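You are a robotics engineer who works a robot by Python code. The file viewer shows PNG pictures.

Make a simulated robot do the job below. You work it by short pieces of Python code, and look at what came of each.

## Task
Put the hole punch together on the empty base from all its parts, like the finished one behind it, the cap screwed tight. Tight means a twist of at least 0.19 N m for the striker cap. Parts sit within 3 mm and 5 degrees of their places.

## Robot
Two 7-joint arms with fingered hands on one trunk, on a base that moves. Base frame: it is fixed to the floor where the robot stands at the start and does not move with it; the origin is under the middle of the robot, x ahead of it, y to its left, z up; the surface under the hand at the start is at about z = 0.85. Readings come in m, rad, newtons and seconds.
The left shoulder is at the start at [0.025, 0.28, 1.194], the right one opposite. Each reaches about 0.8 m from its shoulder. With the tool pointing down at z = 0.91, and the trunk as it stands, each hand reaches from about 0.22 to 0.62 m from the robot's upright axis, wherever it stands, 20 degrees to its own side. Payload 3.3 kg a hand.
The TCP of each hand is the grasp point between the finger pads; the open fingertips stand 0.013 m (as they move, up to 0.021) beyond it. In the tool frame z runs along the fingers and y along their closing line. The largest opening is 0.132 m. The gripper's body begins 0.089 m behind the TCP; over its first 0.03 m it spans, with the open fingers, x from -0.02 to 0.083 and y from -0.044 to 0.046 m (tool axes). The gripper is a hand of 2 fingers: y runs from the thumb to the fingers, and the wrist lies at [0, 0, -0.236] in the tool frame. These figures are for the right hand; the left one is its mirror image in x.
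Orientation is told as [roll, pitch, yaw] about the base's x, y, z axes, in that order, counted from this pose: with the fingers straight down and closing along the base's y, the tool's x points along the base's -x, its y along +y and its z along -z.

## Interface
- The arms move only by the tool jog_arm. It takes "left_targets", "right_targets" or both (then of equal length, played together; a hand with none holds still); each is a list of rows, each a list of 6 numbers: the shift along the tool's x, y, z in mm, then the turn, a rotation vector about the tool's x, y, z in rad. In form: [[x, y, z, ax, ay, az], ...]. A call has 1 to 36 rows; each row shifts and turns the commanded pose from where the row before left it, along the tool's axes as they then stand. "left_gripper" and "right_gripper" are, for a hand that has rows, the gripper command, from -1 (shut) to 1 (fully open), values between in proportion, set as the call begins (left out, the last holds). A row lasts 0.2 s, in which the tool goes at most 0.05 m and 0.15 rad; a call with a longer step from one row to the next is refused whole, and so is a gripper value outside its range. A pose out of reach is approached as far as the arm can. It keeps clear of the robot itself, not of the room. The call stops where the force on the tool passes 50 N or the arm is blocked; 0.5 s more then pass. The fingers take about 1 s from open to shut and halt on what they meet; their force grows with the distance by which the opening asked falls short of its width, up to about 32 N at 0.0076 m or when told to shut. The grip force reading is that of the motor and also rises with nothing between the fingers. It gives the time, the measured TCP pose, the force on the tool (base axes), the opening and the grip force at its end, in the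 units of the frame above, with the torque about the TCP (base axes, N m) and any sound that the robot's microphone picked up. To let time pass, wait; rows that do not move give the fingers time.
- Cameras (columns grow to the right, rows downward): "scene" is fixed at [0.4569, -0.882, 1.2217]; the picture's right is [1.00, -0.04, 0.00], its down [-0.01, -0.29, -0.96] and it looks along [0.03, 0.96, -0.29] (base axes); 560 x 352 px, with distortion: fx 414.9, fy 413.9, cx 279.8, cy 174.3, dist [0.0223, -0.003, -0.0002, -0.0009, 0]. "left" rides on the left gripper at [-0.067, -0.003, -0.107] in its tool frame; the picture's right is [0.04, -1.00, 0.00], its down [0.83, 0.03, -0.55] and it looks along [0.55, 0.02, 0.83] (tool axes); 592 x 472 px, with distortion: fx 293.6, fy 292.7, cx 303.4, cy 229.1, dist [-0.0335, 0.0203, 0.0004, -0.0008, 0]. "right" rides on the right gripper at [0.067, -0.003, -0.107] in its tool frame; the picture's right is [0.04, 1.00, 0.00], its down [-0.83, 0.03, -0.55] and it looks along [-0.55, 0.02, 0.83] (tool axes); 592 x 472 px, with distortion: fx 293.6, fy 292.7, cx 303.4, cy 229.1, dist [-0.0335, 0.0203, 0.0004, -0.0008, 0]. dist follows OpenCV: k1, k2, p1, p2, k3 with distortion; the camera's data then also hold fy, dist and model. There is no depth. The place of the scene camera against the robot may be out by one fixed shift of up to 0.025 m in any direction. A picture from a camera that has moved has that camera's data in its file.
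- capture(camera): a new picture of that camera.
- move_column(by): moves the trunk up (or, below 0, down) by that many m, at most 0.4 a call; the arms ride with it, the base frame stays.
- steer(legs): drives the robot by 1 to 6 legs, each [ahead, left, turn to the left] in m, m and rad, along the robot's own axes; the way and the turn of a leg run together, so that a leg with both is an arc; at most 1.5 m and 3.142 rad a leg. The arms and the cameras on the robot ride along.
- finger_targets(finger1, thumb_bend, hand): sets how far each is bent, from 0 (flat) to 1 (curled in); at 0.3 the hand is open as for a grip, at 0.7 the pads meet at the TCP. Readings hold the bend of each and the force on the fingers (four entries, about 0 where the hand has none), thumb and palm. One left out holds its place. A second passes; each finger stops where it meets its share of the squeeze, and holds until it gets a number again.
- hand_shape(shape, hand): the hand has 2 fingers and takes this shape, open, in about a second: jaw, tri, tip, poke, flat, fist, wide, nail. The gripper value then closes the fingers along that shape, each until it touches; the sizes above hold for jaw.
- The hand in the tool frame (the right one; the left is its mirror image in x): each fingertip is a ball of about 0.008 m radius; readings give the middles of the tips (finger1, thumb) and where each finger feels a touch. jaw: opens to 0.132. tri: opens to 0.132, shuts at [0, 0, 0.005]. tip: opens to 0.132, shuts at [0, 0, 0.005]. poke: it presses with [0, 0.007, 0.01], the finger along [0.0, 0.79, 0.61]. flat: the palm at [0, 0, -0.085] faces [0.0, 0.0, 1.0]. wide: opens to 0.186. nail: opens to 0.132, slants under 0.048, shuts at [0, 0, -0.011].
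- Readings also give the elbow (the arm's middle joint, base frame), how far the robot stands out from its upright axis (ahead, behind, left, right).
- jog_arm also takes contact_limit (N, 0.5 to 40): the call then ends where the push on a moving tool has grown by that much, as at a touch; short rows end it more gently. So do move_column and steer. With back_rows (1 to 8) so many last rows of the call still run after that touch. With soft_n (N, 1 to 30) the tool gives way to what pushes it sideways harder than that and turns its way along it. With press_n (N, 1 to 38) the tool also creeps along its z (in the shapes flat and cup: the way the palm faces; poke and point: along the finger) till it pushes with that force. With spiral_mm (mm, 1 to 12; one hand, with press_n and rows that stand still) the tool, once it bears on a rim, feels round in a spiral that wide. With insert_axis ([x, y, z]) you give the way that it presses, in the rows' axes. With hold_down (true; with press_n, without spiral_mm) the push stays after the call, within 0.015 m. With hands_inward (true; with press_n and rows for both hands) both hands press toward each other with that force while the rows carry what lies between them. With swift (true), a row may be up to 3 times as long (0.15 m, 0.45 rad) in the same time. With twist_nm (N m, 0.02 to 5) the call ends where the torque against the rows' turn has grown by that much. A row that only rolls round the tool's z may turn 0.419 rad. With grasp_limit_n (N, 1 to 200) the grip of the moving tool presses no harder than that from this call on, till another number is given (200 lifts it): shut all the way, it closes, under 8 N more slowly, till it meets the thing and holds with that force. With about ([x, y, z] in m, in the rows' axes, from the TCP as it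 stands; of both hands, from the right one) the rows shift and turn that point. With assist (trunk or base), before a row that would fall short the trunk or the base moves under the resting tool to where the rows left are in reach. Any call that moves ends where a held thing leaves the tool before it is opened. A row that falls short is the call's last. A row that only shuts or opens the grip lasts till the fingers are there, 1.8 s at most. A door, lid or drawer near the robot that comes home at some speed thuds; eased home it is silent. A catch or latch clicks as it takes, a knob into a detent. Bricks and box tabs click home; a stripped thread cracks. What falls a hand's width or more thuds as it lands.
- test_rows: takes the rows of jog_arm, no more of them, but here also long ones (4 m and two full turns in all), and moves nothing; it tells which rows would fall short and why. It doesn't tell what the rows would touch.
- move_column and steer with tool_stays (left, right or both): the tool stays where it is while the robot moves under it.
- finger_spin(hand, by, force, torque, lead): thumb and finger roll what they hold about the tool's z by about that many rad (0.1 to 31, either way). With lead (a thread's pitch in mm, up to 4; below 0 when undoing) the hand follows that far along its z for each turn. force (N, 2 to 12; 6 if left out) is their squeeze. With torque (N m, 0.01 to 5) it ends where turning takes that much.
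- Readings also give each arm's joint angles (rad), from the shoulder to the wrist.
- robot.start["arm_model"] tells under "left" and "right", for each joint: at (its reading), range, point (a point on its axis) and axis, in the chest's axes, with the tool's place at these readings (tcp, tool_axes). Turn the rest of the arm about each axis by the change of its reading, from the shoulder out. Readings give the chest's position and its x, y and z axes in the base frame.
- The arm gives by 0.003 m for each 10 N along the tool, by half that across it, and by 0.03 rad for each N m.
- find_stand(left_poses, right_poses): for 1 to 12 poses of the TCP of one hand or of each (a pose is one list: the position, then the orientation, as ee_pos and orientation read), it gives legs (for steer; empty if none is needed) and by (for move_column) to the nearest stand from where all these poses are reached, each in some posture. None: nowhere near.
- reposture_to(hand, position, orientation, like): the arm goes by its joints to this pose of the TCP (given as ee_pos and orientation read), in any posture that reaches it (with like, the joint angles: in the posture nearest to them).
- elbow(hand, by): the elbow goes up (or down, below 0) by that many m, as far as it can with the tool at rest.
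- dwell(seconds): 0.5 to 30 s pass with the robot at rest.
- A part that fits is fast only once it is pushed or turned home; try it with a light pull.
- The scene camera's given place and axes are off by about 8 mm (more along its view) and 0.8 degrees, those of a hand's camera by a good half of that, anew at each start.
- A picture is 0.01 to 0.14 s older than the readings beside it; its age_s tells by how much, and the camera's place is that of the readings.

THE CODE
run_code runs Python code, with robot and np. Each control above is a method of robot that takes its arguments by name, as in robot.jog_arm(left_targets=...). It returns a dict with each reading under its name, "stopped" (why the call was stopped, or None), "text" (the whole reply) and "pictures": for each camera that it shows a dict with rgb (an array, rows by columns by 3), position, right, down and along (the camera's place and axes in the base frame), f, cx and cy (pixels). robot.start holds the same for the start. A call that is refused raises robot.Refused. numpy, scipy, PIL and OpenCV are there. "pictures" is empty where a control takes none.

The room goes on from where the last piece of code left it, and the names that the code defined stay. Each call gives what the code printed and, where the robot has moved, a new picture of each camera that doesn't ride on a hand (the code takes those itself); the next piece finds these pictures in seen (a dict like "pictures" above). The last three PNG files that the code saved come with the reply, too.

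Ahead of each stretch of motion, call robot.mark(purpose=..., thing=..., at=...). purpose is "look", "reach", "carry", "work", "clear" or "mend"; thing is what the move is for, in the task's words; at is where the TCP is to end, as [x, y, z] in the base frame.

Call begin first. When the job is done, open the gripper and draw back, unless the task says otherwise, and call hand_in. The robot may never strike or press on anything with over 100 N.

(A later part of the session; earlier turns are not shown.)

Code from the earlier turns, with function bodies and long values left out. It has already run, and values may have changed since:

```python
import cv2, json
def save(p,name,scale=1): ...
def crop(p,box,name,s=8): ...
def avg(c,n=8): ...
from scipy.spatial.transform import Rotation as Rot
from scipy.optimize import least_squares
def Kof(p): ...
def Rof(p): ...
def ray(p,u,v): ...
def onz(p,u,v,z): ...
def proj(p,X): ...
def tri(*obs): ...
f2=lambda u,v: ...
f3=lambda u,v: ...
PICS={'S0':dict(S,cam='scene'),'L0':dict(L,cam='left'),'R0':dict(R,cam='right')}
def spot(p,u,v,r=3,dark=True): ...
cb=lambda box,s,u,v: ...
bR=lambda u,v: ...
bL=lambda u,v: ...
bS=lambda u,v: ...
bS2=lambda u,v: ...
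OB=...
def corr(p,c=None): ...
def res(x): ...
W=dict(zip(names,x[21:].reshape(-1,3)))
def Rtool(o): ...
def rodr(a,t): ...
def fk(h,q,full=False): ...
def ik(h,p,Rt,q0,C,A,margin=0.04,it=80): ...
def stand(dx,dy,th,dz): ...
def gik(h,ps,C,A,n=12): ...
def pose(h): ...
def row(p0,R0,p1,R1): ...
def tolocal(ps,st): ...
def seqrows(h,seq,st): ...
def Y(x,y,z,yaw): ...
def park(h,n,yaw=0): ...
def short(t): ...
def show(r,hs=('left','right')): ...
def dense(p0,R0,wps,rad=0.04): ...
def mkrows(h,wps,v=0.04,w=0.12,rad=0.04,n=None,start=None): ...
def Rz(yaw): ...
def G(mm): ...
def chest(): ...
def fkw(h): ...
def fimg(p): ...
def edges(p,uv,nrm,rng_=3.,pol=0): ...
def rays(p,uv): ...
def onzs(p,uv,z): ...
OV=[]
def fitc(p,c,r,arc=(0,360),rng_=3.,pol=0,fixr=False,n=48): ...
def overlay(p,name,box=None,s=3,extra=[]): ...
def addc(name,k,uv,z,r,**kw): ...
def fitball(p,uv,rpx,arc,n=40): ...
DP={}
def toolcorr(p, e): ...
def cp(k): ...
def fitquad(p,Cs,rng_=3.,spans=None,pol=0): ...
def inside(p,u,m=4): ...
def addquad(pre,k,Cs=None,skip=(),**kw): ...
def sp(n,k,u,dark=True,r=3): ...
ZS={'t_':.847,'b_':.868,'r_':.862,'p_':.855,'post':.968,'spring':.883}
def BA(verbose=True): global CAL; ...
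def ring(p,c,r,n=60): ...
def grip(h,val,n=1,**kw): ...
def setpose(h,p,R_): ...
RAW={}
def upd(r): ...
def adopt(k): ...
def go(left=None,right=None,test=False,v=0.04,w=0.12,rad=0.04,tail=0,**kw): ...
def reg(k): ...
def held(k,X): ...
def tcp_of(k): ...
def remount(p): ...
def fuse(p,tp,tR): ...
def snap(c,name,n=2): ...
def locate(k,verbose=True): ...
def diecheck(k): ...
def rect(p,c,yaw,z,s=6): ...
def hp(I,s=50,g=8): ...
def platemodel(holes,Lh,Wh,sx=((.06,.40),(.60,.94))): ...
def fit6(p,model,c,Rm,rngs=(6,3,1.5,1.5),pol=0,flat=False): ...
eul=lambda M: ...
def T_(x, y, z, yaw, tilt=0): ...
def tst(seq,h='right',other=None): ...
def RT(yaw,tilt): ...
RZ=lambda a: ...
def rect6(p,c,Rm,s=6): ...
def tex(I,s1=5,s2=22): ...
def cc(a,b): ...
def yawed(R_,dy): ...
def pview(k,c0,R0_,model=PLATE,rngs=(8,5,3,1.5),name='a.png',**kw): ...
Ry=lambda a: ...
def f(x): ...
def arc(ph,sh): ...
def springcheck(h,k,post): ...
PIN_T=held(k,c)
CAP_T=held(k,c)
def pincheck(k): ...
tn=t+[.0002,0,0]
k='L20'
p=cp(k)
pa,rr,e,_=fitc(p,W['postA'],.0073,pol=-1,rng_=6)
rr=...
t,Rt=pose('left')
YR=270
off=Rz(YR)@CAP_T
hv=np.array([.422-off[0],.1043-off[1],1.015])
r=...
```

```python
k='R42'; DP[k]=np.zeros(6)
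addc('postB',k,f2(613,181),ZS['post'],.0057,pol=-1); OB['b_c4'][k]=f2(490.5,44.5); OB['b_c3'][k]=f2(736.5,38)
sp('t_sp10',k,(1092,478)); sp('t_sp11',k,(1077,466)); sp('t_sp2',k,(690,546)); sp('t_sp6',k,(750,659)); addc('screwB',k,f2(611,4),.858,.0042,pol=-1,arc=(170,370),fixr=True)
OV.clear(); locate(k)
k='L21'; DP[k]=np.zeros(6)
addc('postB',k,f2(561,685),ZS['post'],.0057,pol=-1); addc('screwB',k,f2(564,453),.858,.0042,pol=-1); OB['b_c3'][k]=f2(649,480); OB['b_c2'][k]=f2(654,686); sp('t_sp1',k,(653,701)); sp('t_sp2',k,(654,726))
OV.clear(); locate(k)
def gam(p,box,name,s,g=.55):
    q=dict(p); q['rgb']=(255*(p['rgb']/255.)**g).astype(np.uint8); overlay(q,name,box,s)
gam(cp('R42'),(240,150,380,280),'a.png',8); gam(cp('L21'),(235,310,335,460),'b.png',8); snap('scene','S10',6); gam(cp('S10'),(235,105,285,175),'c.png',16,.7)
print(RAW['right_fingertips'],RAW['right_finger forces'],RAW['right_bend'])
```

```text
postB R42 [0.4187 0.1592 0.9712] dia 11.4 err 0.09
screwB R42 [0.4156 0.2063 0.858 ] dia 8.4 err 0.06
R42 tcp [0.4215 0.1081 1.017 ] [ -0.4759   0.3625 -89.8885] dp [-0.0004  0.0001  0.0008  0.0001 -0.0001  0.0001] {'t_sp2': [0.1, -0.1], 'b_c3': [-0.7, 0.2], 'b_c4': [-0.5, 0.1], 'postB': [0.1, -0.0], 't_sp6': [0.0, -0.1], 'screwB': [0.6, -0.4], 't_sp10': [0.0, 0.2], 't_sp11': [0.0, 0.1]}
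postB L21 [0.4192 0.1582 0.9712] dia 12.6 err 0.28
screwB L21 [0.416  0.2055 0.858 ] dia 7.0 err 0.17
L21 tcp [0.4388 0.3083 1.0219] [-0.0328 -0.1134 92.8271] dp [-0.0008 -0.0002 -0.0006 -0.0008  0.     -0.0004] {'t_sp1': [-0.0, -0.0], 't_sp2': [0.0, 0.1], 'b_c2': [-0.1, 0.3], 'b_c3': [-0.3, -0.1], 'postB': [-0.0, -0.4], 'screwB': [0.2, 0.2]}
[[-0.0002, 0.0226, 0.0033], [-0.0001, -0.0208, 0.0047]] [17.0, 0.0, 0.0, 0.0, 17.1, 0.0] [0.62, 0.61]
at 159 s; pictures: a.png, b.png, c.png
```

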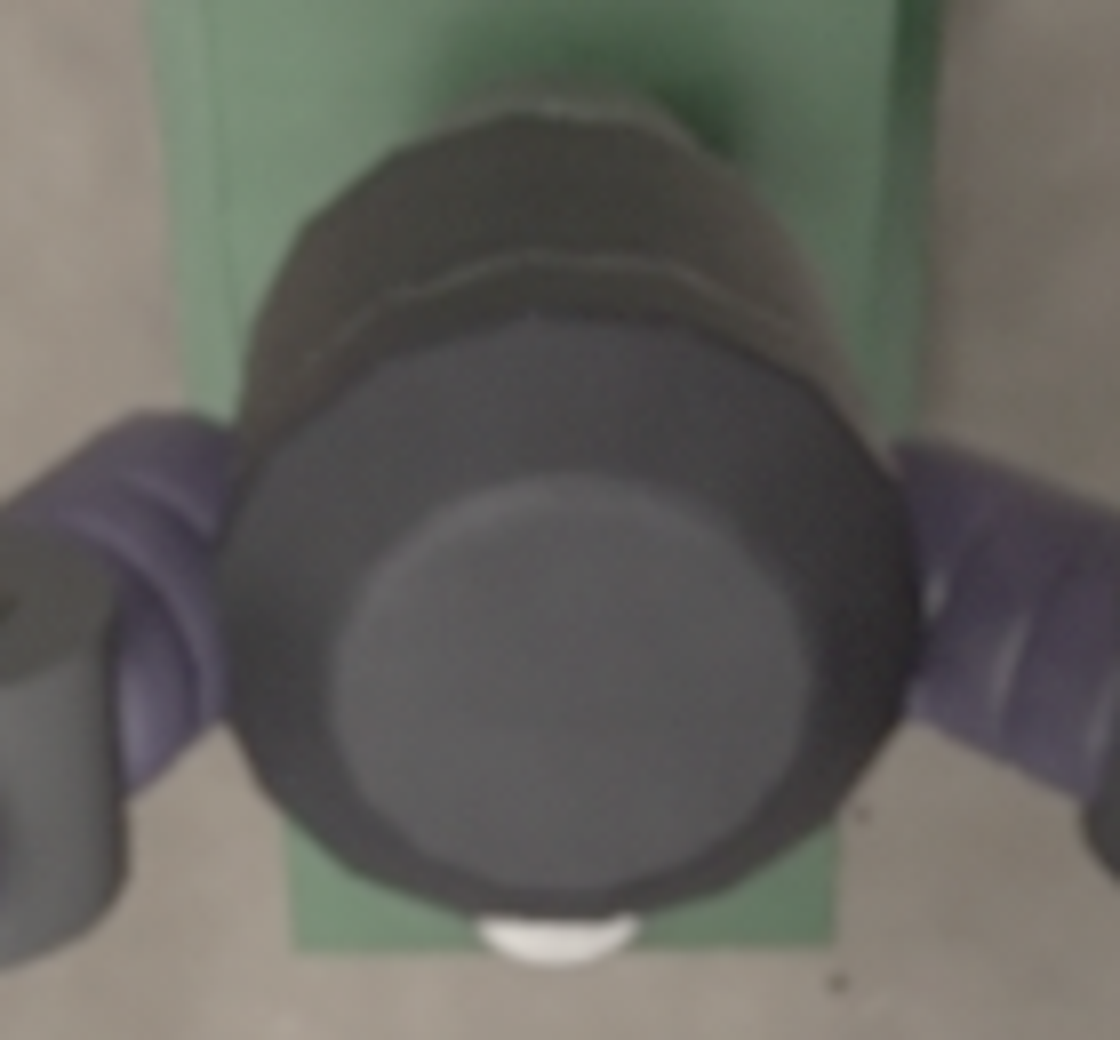

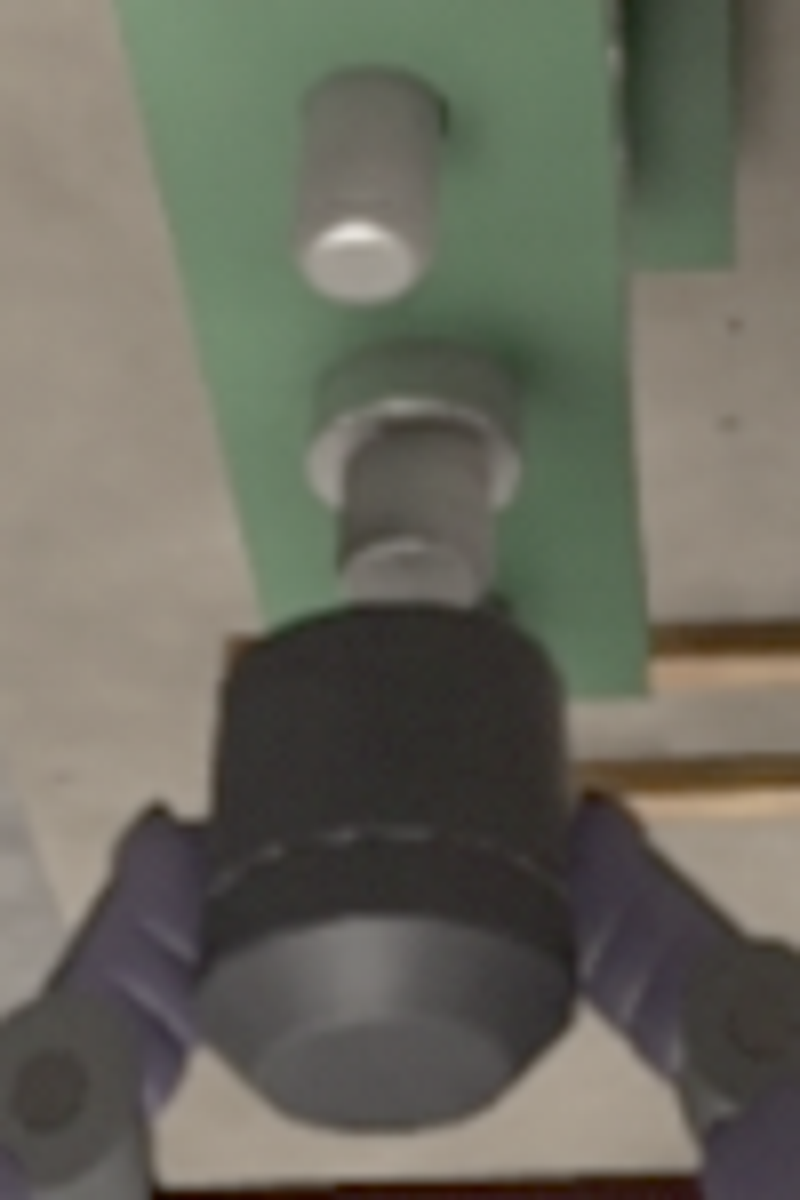

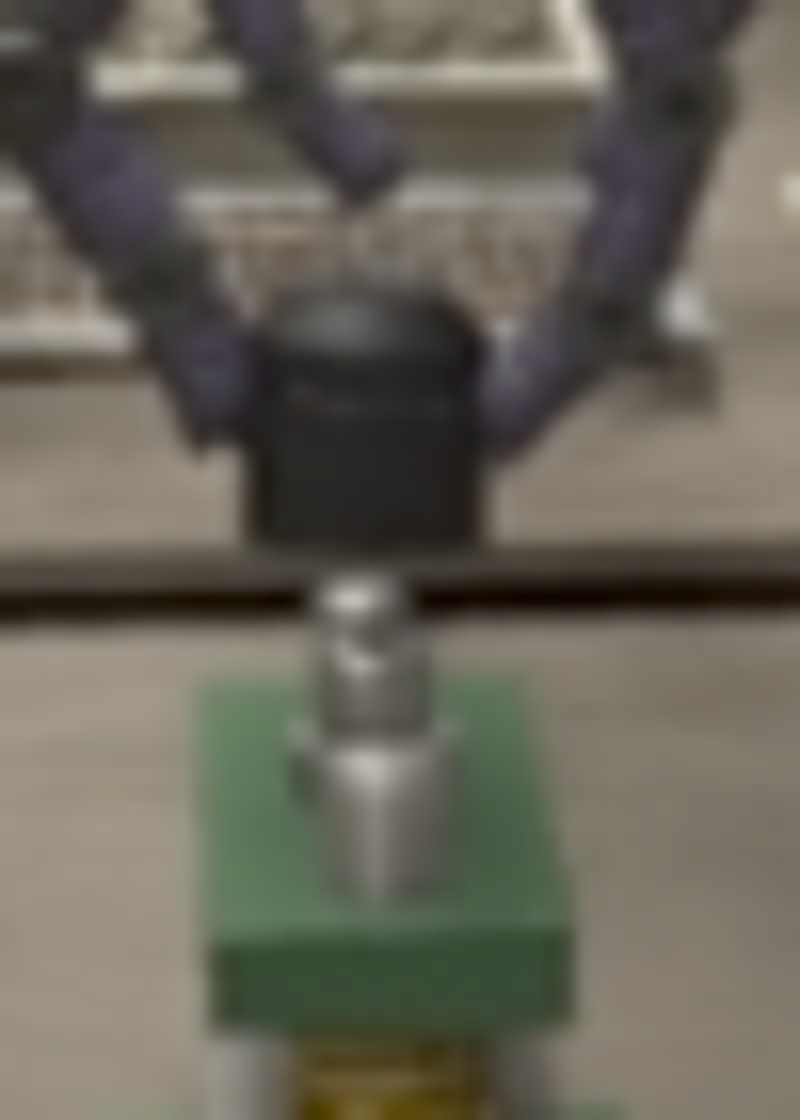

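```python
snap('right','R43',4); snap('left','L22',4); snap('scene','S11',4)
for k in ('R43','L22','S11'):
    OV.clear(); q=dict(PICS[k]); gam(q,None,k+'.png',2,.6)
print(tcp_of('R42'), PICS['R43']['tcp'], DP['R42'])
print({k:v for k,v in RAW.items() if k.startswith('right')})
print(W)
```

```text
(array([0.4215, 0.1081, 1.017 ]), array([[-0.0019,  1.    , -0.0083],
       [ 1.    ,  0.002 ,  0.0063],
       [ 0.0063, -0.0083, -0.9999]])) (array([0.422 , 0.108 , 1.0161]), array([[-0.0019,  1.    , -0.0084],
       [ 1.    ,  0.0019,  0.0063],
       [ 0.0063, -0.0084, -0.9999]])) [-0.0004  0.0001  0.0008  0.0001 -0.0001  0.0001]
{'right_ee_pos': [0.4223, 0.1083, 1.0164], 'right_orientation': [-0.01, 0.006, -1.569], 'right_contact_force': [-0.1, 0.5, -1.1], 'right_mean force': [0.02, -0.02, -2.23], 'right_moment': [0.0, -0.01, 0.03], 'right_opening': 0.0307, 'right_finger_force': 19.7, 'right_shape': 'jaw', 'right_bend': [0.62, 0.61], 'right_finger forces': [17.0, 0.0, 0.0, 0.0, 17.1, 0.0], 'right_fingertips': [[-0.0002, 0.0226, 0.0033], [-0.0001, -0.0208, 0.0047]], 'right_touch': [[0.0002, 0.0202, 0.004], [0.0003, -0.0189, 0.0026]], 'right_joint angles': [2.306, -0.159, -1.778, 1.794, -1.063, 0.607, -2.581], 'right_elbow': [0.4117, -0.1053, 1.3719], "right joints allow a turn about the tool's z of": [5.585, -0.524]}
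{'t_sp1': array([ 0.4757, -0.0306,  0.8497]), 't_sp2': array([ 0.4763, -0.064 ,  0.8498]), 't_sp3': array([ 0.3242, -0.2099,  0.8498]), 't_sp4': array([ 0.403 , -0.3416,  0.8498]), 't_sp5': array([ 0.3923, -0.3761,  0.8498]), 't_cornerR': array([ 0.327 , -0.4522,  0.8497]), 't_cornerL': array([0.2588, 0.6433, 0.8497]), 'screwA': array([0.428 , 0.0025, 0.8595]), 'b_c1': array([0.3824, 0.0119, 0.8712]), 'b_c2': array([0.4724, 0.0175, 0.8711]), 'b_c3': array([0.461 , 0.1967, 0.8712]), 'b_c4': array([0.3713, 0.1912, 0.8711]), 'b_recess': array([0.4219, 0.1045, 0.8711]), 'postA': array([0.425 , 0.0496, 0.9712]), 'postB': array([0.4184, 0.1592, 0.9712]), 'pin': array([0.4144, 0.3845, 0.9394]), 'r_big': array([ 0.482 , -0.3905,  0.8657]), 'r_small': array([ 0.5919, -0.3853,  0.8657]), 'r_c1': array([ 0.4606, -0.4186,  0.8657]), 'r_c2': array([ 0.4576, -0.3645,  0.8657]), 'r_c3': array([ 0.6137, -0.3572,  0.8656]), 'r_c4': array([ 0.6162, -0.4111,  0.8657]), 'boss': array([ 0.5368, -0.3879,  0.8757]), 'die': array([ 0.6859, -0.2297,  0.8734]), 'spring1': array([ 0.6902, -0.3114,  0.8873]), 'p_big': array([0.6191, 0.4215, 0.8592]), 'p_mid': array([0.5644, 0.4273, 0.8592]), 'p_small': array([0.5097, 0.433 , 0.8592]), 'spring2': array([0.5598, 0.3299, 0.8874]), 'cap': array([0.5836, 0.0004, 0.8858]), 'dieO': array([ 0.6852, -0.2258,  0.87  ]), 'spring1I': array([ 0.6901, -0.3083,  0.8836]), 'spring2I': array([0.5561, 0.3282, 0.8836]), 'p_c1': array([0.6446, 0.4458, 0.8592]), 'p_c2': array([0.639 , 0.3925, 0.8592]), 'p_c3': array([0.4841, 0.4087, 0.8591]), 'p_c4': array([0.4895, 0.462 , 0.8592]), 't_sp6': array([ 0.5329, -0.172 ,  0.8497]), 't_sp7': array([ 0.6473, -0.0657,  0.8497]), 't_sp8': array([0.5879, 0.469 , 0.8498]), 't_sp9': array([0.2996, 0.5969, 0.8498]), 'screwB': array([0.4156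, 0.2065, 0.8599]), 't_sp10': array([ 0.7061, -0.0021,  0.8497]), 't_sp11': array([0.6936, 0.0061, 0.8497]), 'm_hole': array([0.4217, 0.1045, 0.8962])}
at 159 s; pictures: R43.png, L22.png, S11.png
```

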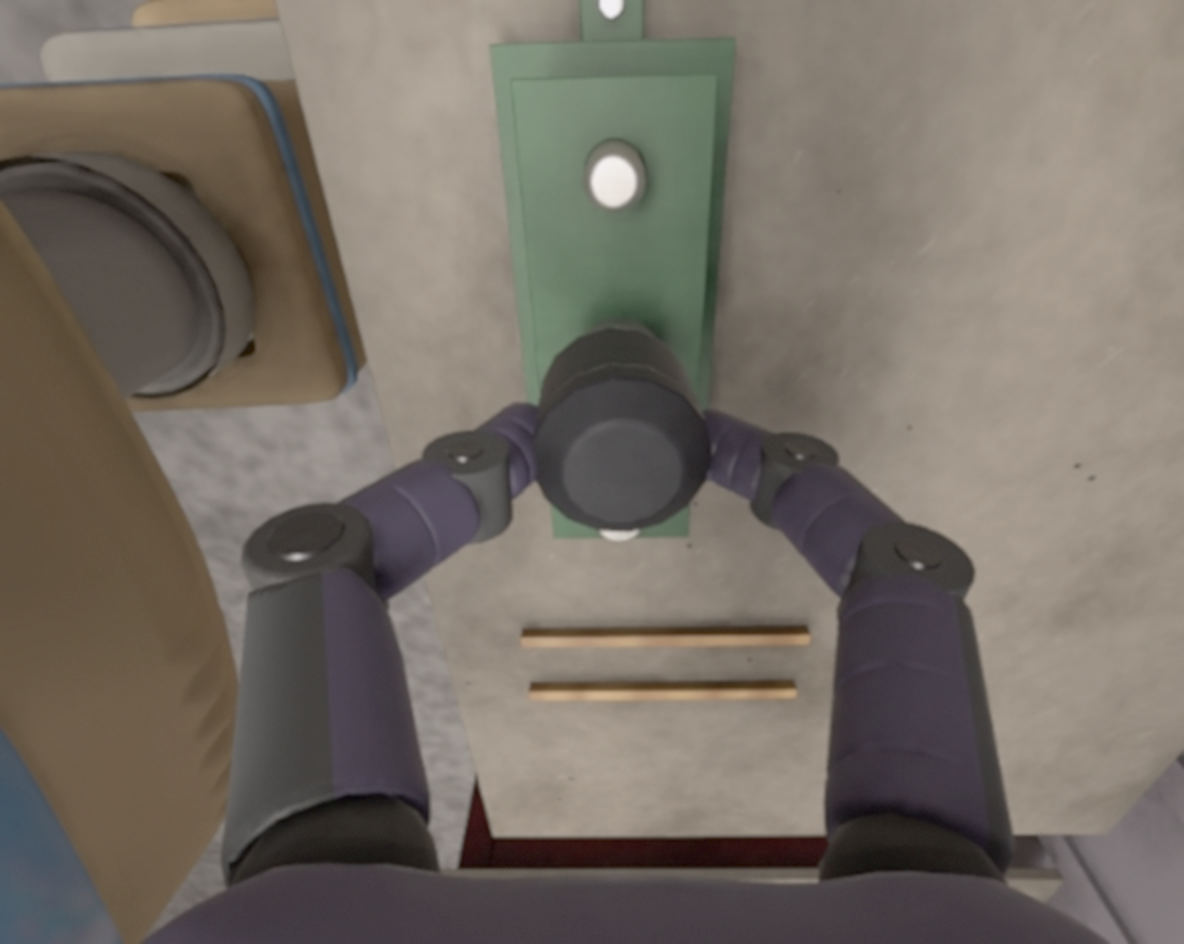

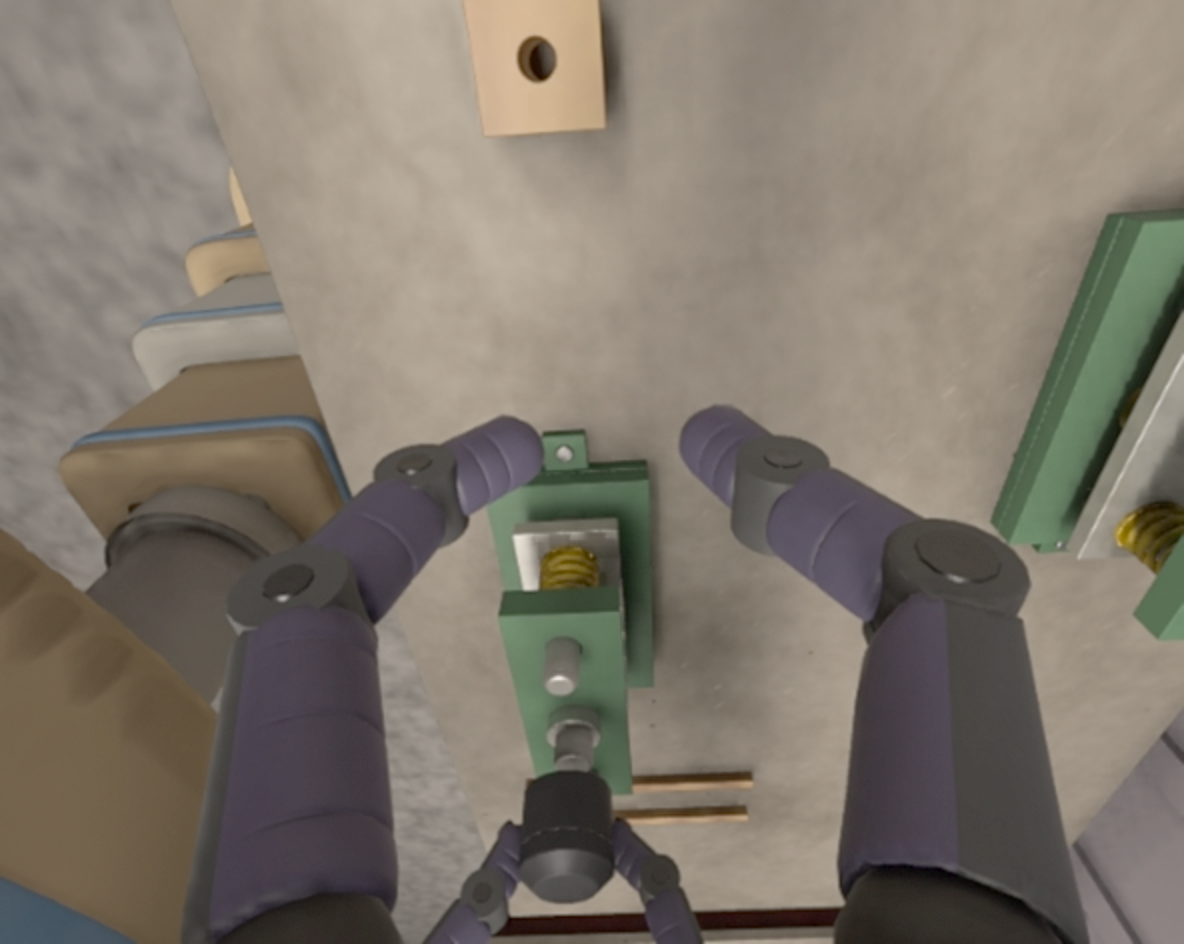

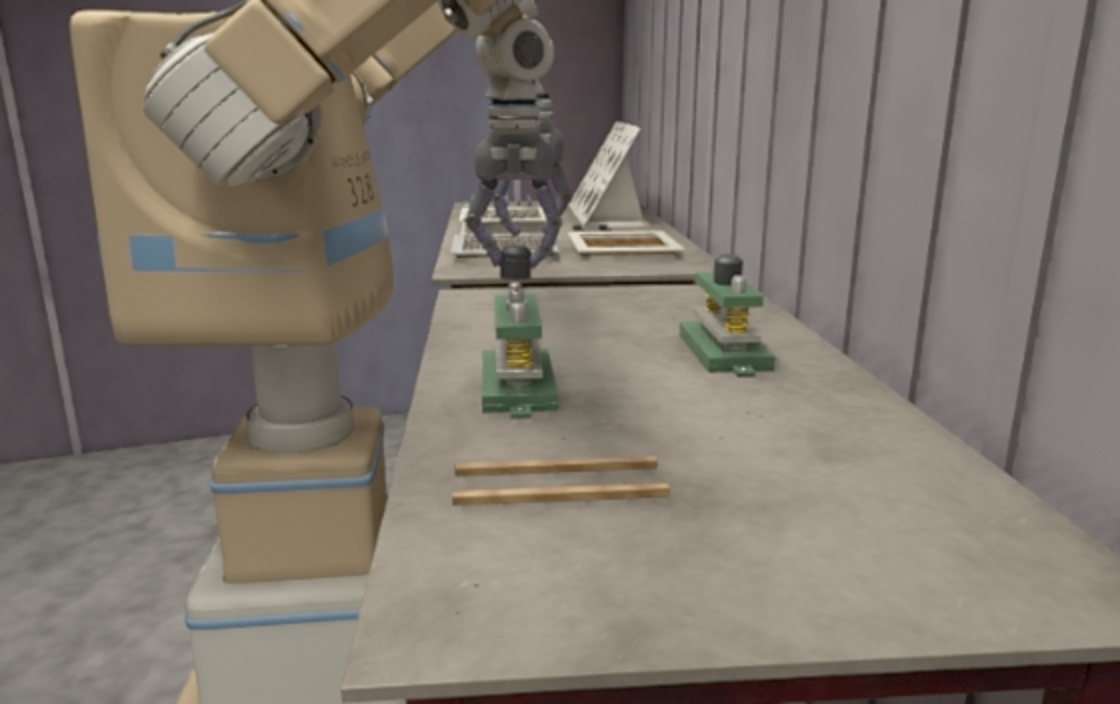

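```python
DP['R43']=DP['R42'].copy()
print([k for k in DP if k.startswith('L')][-4:])
print(PICS['L22']['tcp'][0], PICS['L21']['tcp'][0], DP.get('L21'), DP.get('L20'))
DP['L22']=DP.get('L21',np.zeros(6)).copy()
t,Rt=tcp_of('R43'); top=t+Rt@CAP_T; ax=-Rt[:,2]
def capr(p,top,ax,n=64):
    ax=ax/np.linalg.norm(ax); e1=np.cross(ax,[0,1,0]); e1/=np.linalg.norm(e1); e2=np.cross(ax,e1)
    a=np.linspace(0,2*np.pi,n,endpoint=False); E=np.outer(np.cos(a),e1)+np.outer(np.sin(a),e2)
    return [proj(p,top-ax*h+r*E) for h,r in ((0,.0127),(.006,.0198),(.036,.0198))]
def gam2(p,box,name,s,g=.45,pts=[]):
    q=dict(p); q['rgb']=(255*(p['rgb']/255.)**g).astype(np.uint8)
    for m in pts: OV.append((m,None))
    overlay(q,name,box,s)
p=cp('R43'); gam2(p,(250,145,375,280),'a.png',8,pts=capr(p,top,ax))
gam2(p,(250,145,375,280),'b.png',8)
p=cp('L22'); gam2(p,(240,335,330,460),'c.png',8,pts=capr(p,top,ax)+[ring(p,[.422,.1043,.9613],.01325),ring(p,[.422,.1043,.9753],.009)])
print(top,ax)
```

```text
['L17', 'L18', 'L20', 'L21']
[0.4396 0.3085 1.0225] [0.4396 0.3085 1.0225] [-0.0008 -0.0002 -0.0006 -0.0008  0.     -0.0004] [0. 0. 0. 0. 0. 0.]
[0.4224 0.1077 1.0278] [ 0.0083 -0.0063  0.9999]
at 159 s; pictures: a.png, b.png, c.png
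```

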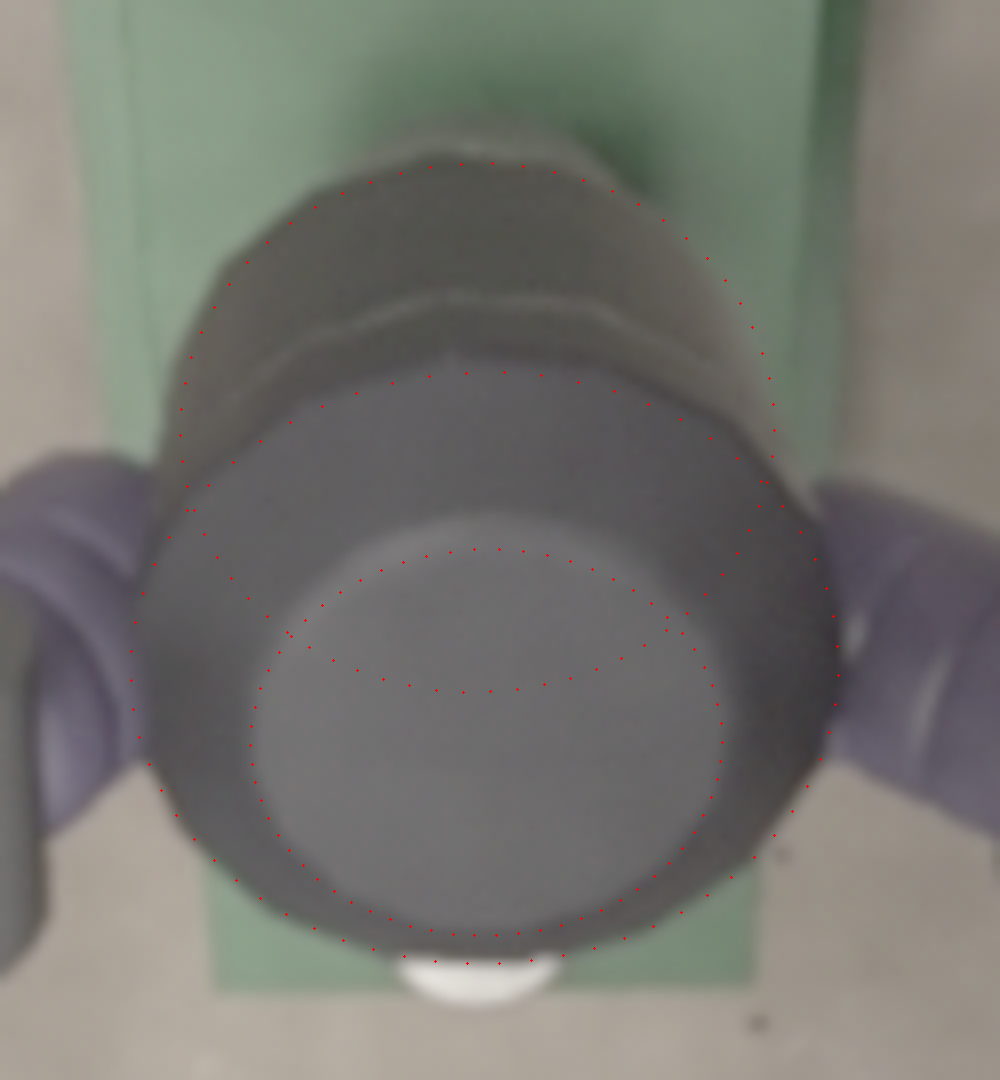

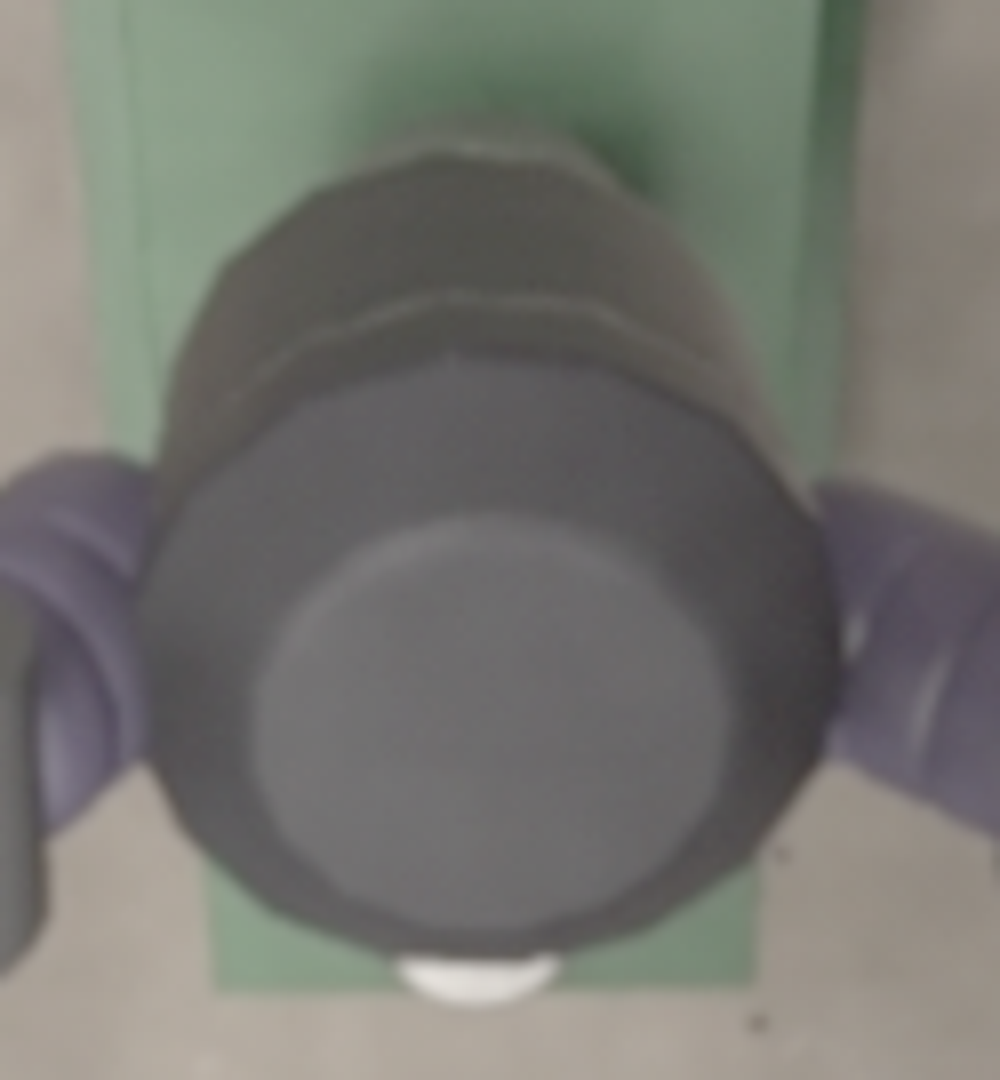

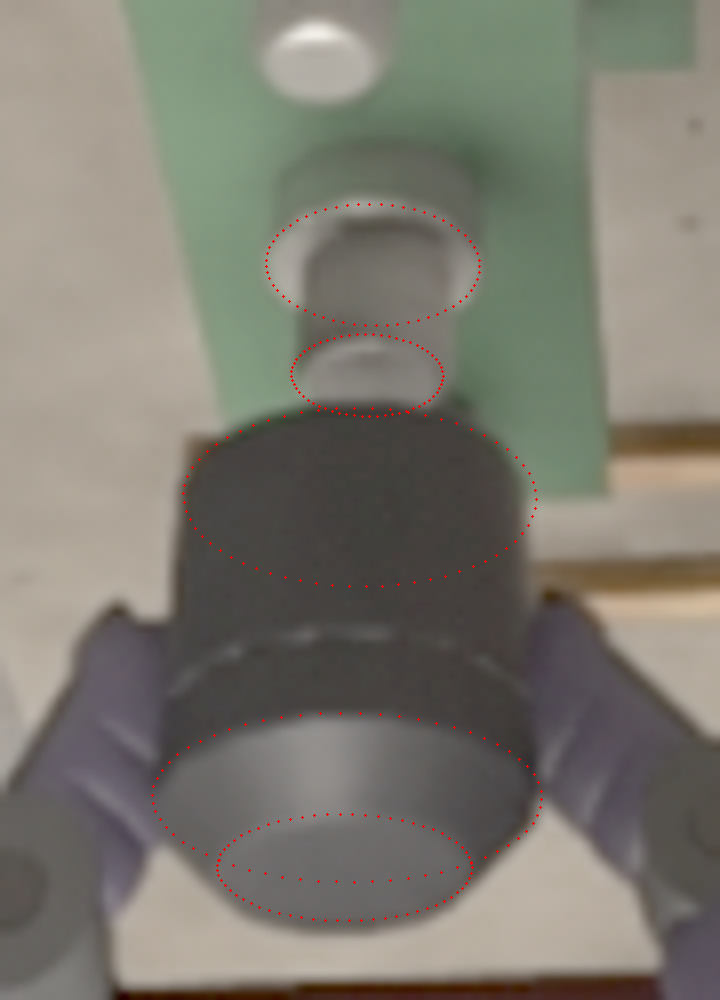

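```python
def c8(pts,o): return (np.array(pts,float)+.5)/8-.5+np.array(o)
RP=[c8([(490,512),(600,540),(690,620),(730,720),(690,850),(600,912),(480,933),(360,900),(285,825),(253,720),(290,610),(380,540)],(250,145)),
    c8([(452,355),(607,362),(730,420),(820,525),(843,650),(828,760),(755,865),(640,935),(275,910),(185,835),(135,610),(305,400)],(250,145)),
    c8([(440,152),(560,165),(660,212),(320,190),(225,265),(170,370)],(250,145))]
LP=[c8([(345,820),(345,935),(222,878),(468,880)],(240,335)),c8([(345,712),(240,730),(175,770),(450,728),(520,770),(152,800),(540,800)],(240,335)),c8([(370,403),(270,420),(205,460),(460,418),(510,460)],(240,335))]
pR=cp('R43'); pL=cp('L22')
def capr2(p,top,ax,r0,r1,n=720):
    ax=ax/np.linalg.norm(ax); e1=np.cross(ax,[0,1,0]); e1/=np.linalg.norm(e1); e2=np.cross(ax,e1)
    a=np.linspace(0,2*np.pi,n,endpoint=False); E=np.outer(np.cos(a),e1)+np.outer(np.sin(a),e2)
    return [proj(p,top-ax*h+r*E) for h,r in ((0,r0),(.006,r1),(.036,r1))]
def sd(C,P):
    out=[]
    for u in P:
        i=np.argmin(np.linalg.norm(C-u,axis=1)); T=C[(i+1)%len(C)]-C[i-1]; T/=np.linalg.norm(T); out.append(T[0]*(u-C[i])[1]-T[1]*(u-C[i])[0])
    return out
def f(x,useL=True):
    ax=np.array([x[3],x[4],1.]); r=[]
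    for C,P in zip(capr2(pR,x[:3],ax,x[5],.0200),RP): r+=sd(C,P)
    if useL:
        for C,P in zip(capr2(pL,x[:3]+x[6:9],ax,x[5],.0197),LP): r+=sd(C,P)
    return np.r_[np.array(r)/.4,x[6:9]/.0007,(x[5]-.0127)/.0003]
for useL in (False,True):
    s=least_squares(f,np.r_[top,0,0,.0127,0,0,0],x_scale=[1e-3]*3+[.02]*2+[1e-3]*4,args=(useL,),loss='soft_l1'); x=s.x
    a_=np.array([x[3],x[4],1.]); a_/=np.linalg.norm(a_)
    print(x.round(4),'tilt deg',np.rad2deg(x[3:5]),'bottom',x[:3]-.036*a_,'rms',np.sqrt(np.mean(s.fun**2)))
CAPX=x.copy()
print('tool top',held('R43',x[:3]),'bottom',held('R43',x[:3]-.036*a_))
# boss + pin head as the left camera sees them
for c,r in (([.422,.1043,.9613],.01325),([.422,.1043,.9753],.009)):
    print(fitc(pL,c,r,arc=(10,170),fixr=True,rng_=2))
OV.clear()
```

```text
[0.4228 0.1095 1.029  0.0351 0.0224 0.0129 0.     0.     0.    ] tilt deg [2.0129 1.2814] bottom [0.4215 0.1087 0.9931] rms 1.4886684222551811
[ 0.4227  0.1095  1.0292  0.0327  0.0227  0.0129 -0.0001  0.0001  0.    ] tilt deg [1.8713 1.2983] bottom [0.4216 0.1087 0.9932] rms 1.5258340130290544
tool top [ 0.0015  0.0011 -0.0122] bottom [0.0005 0.0002 0.0238]
(array([0.4221, 0.1023, 0.9613]), 0.01325, 0.21414962239653568, array([286.3165, 368.9762]))
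(array([0.4228, 0.1031, 0.9753]), 0.009, 0.23379398578752625, array([286.2735, 382.2051]))
at 159 s; pictures: none, as the robot has not moved
```

```python
print([n for n in OB if 'R42' in OB[n]])
adopt('R43')
t,Rt=tcp_of('R43')
A_T=Rt.T@a_; BOT_T=held('R43',CAPX[:3]-.036*a_)
def cappose(bz,yaw,xy=(0.4218,0.1042)):
    R=Rz(yaw); a=R@A_T; v=np.cross(a,[0,0,1]); R=Rot.from_rotvec(v/np.linalg.norm(v)*np.arcsin(np.linalg.norm(v))).as_matrix()@R
    return np.array([xy[0],xy[1],bz])-R@BOT_T,R
p1=cappose(0.984,280); p2=cappose(0.9675,290)
print(p1[0],p2[0],eul(p2[1]))
go(right=[p1,p2],v=0.006,w=0.07,rad=0.004,test=True)
```

```text
['t_sp2', 'b_c3', 'b_c4', 'postB', 't_sp6', 'screwB', 't_sp10', 't_sp11']
[0.4212 0.1029 1.0077] [0.4215 0.1028 0.9912] [178.6024  -1.6561 110.0202]
8 rows; every row is in reach
at 159 s; pictures: scene
```

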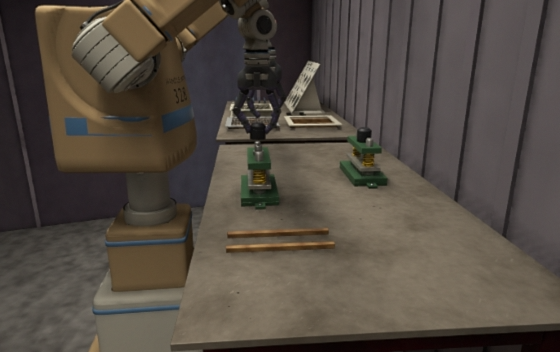

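```python
robot.mark(purpose='carry',thing='striker cap',at=[0.4215,0.1028,0.979])
r=go(right=[p1,p2],v=0.006,w=0.07,rad=0.004,contact_limit=5)
snap('right','R44',3); snap('left','L23',3)
DP['R44']=np.zeros(6); p=cp('R44')
names=['t_sp1','t_sp2','b_c1','b_c2','b_c3','b_c4','postB','t_sp6','t_sp7','screwB','t_sp10','t_sp11']
ex=proj(p,[W[n] for n in names]); print(dict(zip(names,ex.round(1).tolist())))
q=dict(p); q['rgb']=(255*(p['rgb']/255.)**.7).astype(np.uint8); overlay(q,'a.png',None,2,extra=ex)
DP['L23']=DP['L22'].copy(); gam2(cp('L23'),(240,325,330,450),'b.png',8,pts=[ring(cp('L23'),[.4218,.1042,.9613],.01325),ring(cp('L23'),[.4218,.1042,.9675],.0198)])
print(tcp_of('R44')[0],PICS['L23']['tcp'][0])
```

```text
t=161.3 stopped=None
 right p=[0.4227, 0.1018, 0.991] o=[1.55, 0.97, -70.3] F=[0.7, -0.8, -2.3] M=[-0.01, -0.01, -0.05] open=0.0307 ff=20.3
 right_touch: [[0.0005, 0.0193, 0.0042], [0.0003, -0.0184, 0.0033]]
 right joints allow a turn about the tool's z of: [5.934, -0.175]
{'t_sp1': [303.0, 267.5], 't_sp2': [293.0, 288.1], 'b_c1': [227.0, 221.5], 'b_c2': [318.5, 245.0], 'b_c3': [406.5, 40.7], 'b_c4': [280.0, -12.6], 'postB': [350.0, 88.1], 't_sp6': [303.5, 351.3], 't_sp7': [413.9, 322.1], 'screwB': [351.0, -5.0], 't_sp10': [480.8, 300.6], 't_sp11': [477.2, 293.7]}
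[0.4224 0.1009 0.9905] [0.4391 0.3094 1.0208]
at 161 s; pictures: scene, a.png, b.png
```

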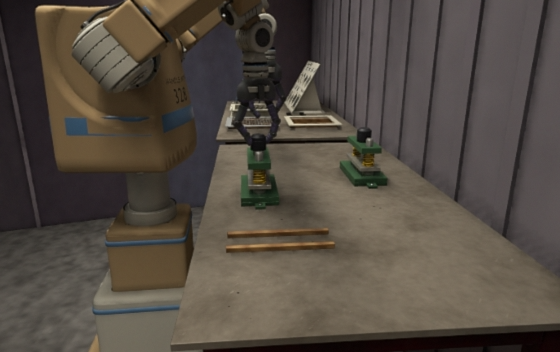

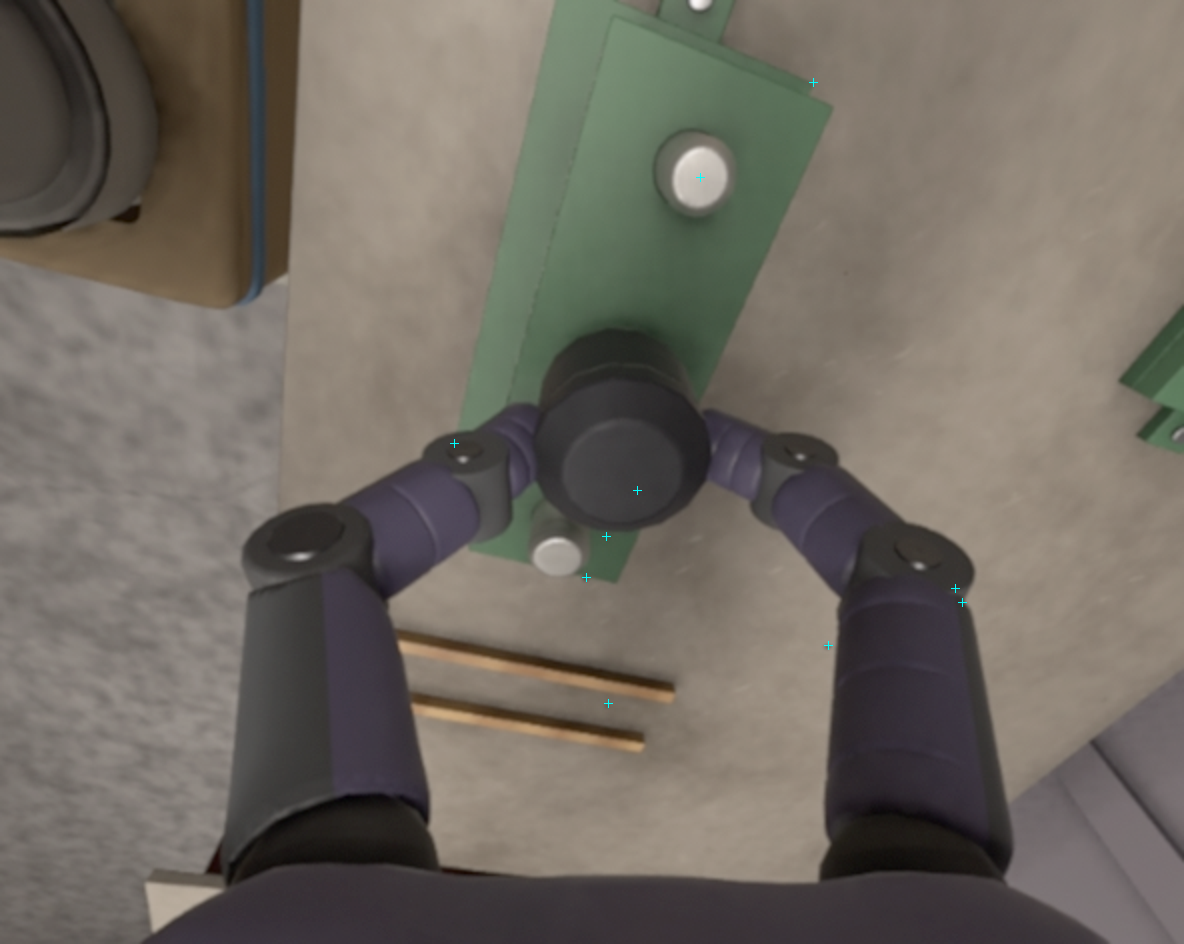

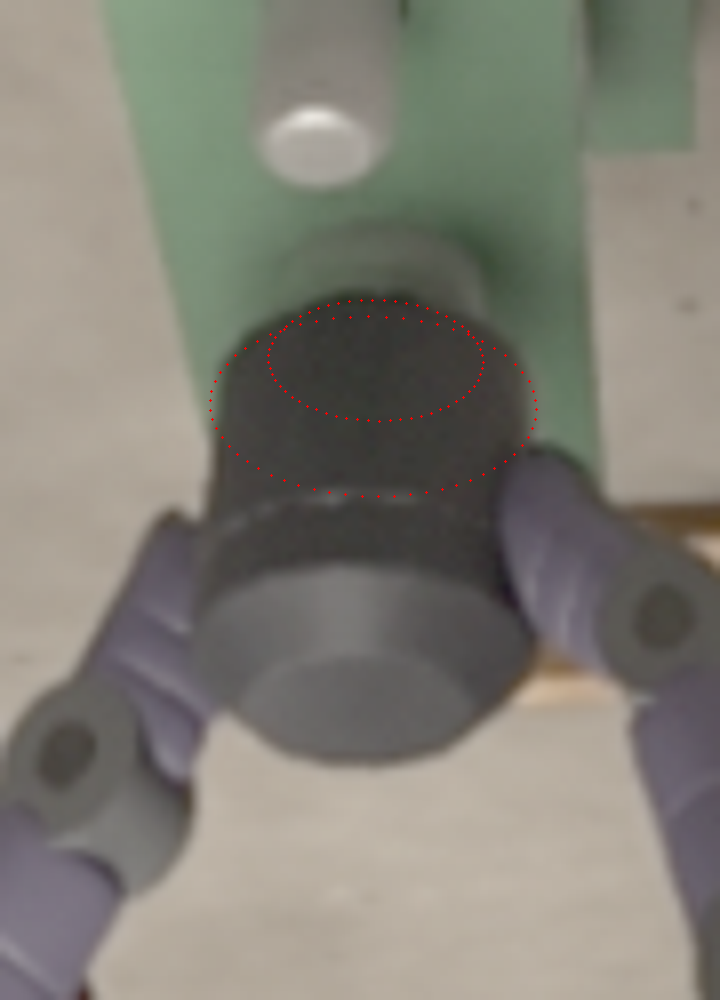

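```python
print([n for n in OB if 'L21' in OB[n]], {n:np.round(OB[n]['L21'],1).tolist() for n in OB if 'L21' in OB[n]})
print({n:np.round(OB[n]['R42'],1).tolist() for n in OB if 'R42' in OB[n]})
p=cp('R44')
for n,r0 in (('postA',.0065),('postB',.0048)):
    c,rr,e,u=fitc(p,W[n],r0,pol=0,rng_=3); print(n,c,rr,e,u)
gam2(p,(250,55,390,300),'a.png',5,g=.8)
# left: shift between L22 and L23 from static parts
def shift(k1,k2,box):
    g=lambda k:cv2.cvtColor(PICS[k]['rgb'],cv2.COLOR_RGB2GRAY).astype(np.float32)
    A=g(k1)[box[1]:box[3],box[0]:box[2]]; B=g(k2)[box[1]:box[3],box[0]:box[2]]
    M=np.eye(2,3,dtype=np.float32); cc,M=cv2.findTransformECC(A,B,M,cv2.MOTION_TRANSLATION,(3,100,1e-6),None,1); return M[:,2]
for box in ((250,255,330,350),(225,0,310,75),(500,100,590,290)): print(shift('L22','L23',box))
for k in ('L22','L23'): print(proj(cp(k),[W['postB'],W['screwB']]))
```

```text
['t_sp1', 't_sp2', 'b_c2', 'b_c3', 'postB', 'screwB'] {'t_sp1': [326.4, 350.2], 't_sp2': [325.8, 362.4], 'b_c2': [326.8, 342.8], 'b_c3': [324.2, 239.8], 'postB': [279.5, 342.6], 'screwB': [281.7, 226.0]}
{'t_sp2': [344.5, 272.3], 'b_c3': [368.0, 18.8], 'b_c4': [245.0, 22.0], 'postB': [306.3, 90.6], 't_sp6': [374.5, 329.4], 'screwB': [305.1, 1.2], 't_sp10': [545.4, 238.6], 't_sp11': [538.2, 232.5]}
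postA [0.425  0.0486 0.9712] 0.007364063524367905 0.18628842363832937 [278.3281 278.2266]
postB [0.4183 0.1589 0.9712] 0.0057488609156606816 0.08315997848660424 [349.4547  88.7383]
[-0.1956  0.4624]
[-0.2272  0.4347]
[0.134 0.384]
[[279.4965 342.1769]
 [281.8505 226.217 ]]
[[280.0823 344.3638]
 [282.2843 227.5992]]
at 161 s; pictures: a.png
```

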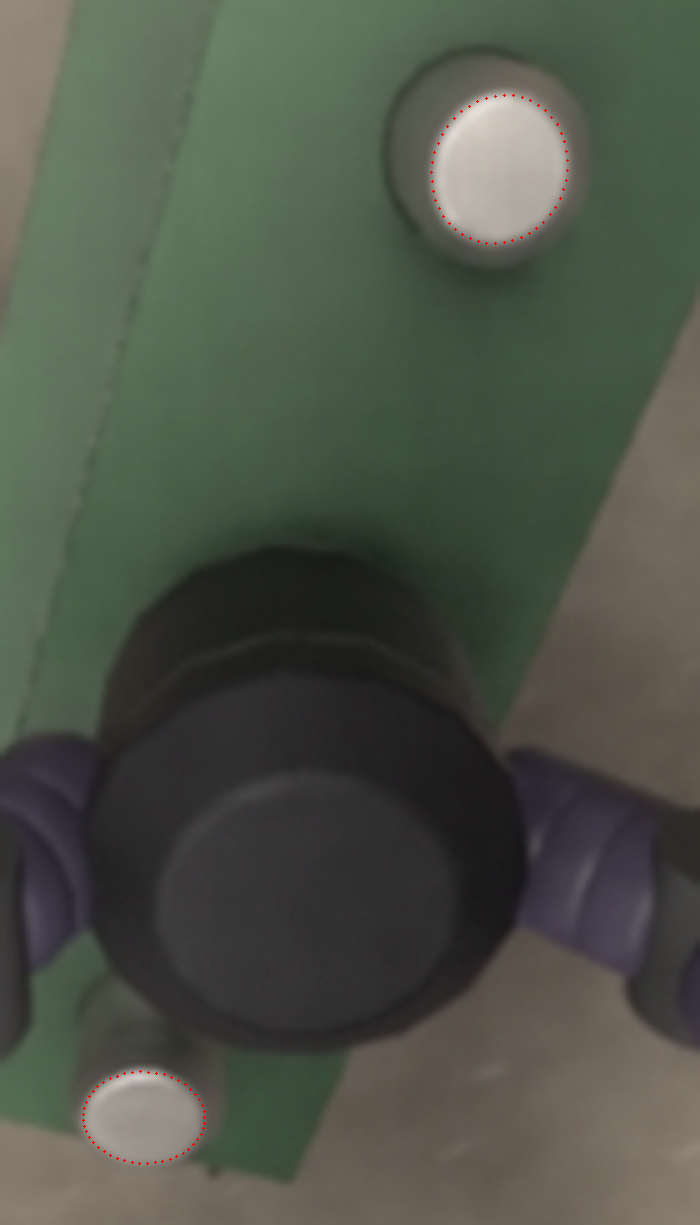

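```python
OB['postA']['R44']=(278.3281,278.2266); OB['postB']['R44']=(349.4547,88.7383); locate('R44')
for n in [n for n in OB if 'L21' in OB[n]]: OB[n]['L23']=tuple(np.array(OB[n]['L21'])+[-0.2,0.45])
locate('L23')
def capfit(kR,kL,top,ax,show_=True):
    pR=cp(kR); pL=cp(kL); x=np.r_[top,ax[0]/ax[2],ax[1]/ax[2]]
    def model(x,p):
        ax=np.array([x[3],x[4],1.]); ax/=np.linalg.norm(ax); e1=np.cross(ax,[0,1,0]); e1/=np.linalg.norm(e1); e2=np.cross(ax,e1)
        v=p['position']-top; a0=np.arctan2(v@np.cross(np.array([0,0,1.]),[-1,0,0]),v@np.array([-1,0,0.]))
        P=[];T=[]
        for h,r,arc in ((0,.0129,(-180,180)),(.006,.0197,(-60,60)),(.006,.0197,(130,230)),(.036,.0197,(-65,65))):
            if p is pL and arc[0]==130: continue
            a=a0+np.deg2rad(np.linspace(*arc,24,endpoint=False))
            P.append(x[:3]-ax*h+r*(np.outer(np.cos(a),e1)+np.outer(np.sin(a),e2))); T.append(-np.outer(np.sin(a),e1)+np.outer(np.cos(a),e2))
        return np.vstack(P),np.vstack(T)
    for rg in (3,2,1.5):
        D=[]
        for p in (pR,pL):
            X,T=model(x,p); uv=proj(p,X); tn=proj(p,X+1e-4*T)-uv; N=np.c_[-tn[:,1],tn[:,0]]; N/=np.linalg.norm(N,axis=1)[:,None]
            q=dict(p); q['rgb']=(255*(p['rgb']/255.)**.45).astype(np.uint8); q.pop('img',None)
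            e,ok=edges(p,uv,N,rg,0); D.append((p,e,ok,N))
        f=lambda x:np.concatenate([((proj(p,model(x,p)[0])-e)*N).sum(1)[ok] for p,e,ok,N in D])
        s=least_squares(f,x,loss='cauchy',f_scale=.4,x_scale=[1e-3]*3+[.02]*2); x=s.x
    ax=np.array([x[3],x[4],1.]); ax/=np.linalg.norm(ax)
    print('top',x[:3],'tilt',np.rad2deg(x[3:5]),'bottom',x[:3]-.036*ax,'med',np.median(np.abs(s.fun)),[int(d_[2].sum()) for d_ in D])
    if show_:
        for p,nm in ((pR,'a.png'),(pL,'b.png')):
            uv=proj(p,model(x,p)[0]); c=uv.mean(0); gam2(p,(c[0]-60,c[1]-60,c[0]+60,min(472,c[1]+60)),nm,7,pts=[uv])
    return x[:3],ax
t,Rt=tcp_of('R44'); ax=Rt@A_T; bot=t+Rt@BOT_T; print('pred bottom',bot,ax)
ctop,cax=capfit('R44','L23',bot+.036*ax,ax)
```

```text
R44 tcp [0.4226 0.1012 0.9898] [  1.5038   0.9943 -70.3136] dp [ 0.0002  0.0003 -0.0008  0.0001 -0.     -0.0001] {'postA': [0.0, -0.1], 'postB': [0.0, 0.0]}
L23 tcp [0.439  0.3086 1.0212] [-0.0395 -0.0762 92.8317] dp [-0.0002 -0.0008  0.0003 -0.0005 -0.0002  0.0004] {'t_sp1': [0.1, -0.1], 't_sp2': [0.1, 0.0], 'b_c2': [-0.0, 0.2], 'b_c3': [-0.2, -0.0], 'postB': [-0.1, -0.0], 'screwB': [0.2, 0.2]}
pred bottom [0.4231 0.1023 0.966 ] [-0.0056  0.0103  0.9999]
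top [0.4228 0.1025 1.0027] tilt [ 0.2148 -0.4244] bottom [0.4226 0.1028 0.9667] med 0.26309054997058606 [74, 61]
at 161 s; pictures: a.png, b.png
```

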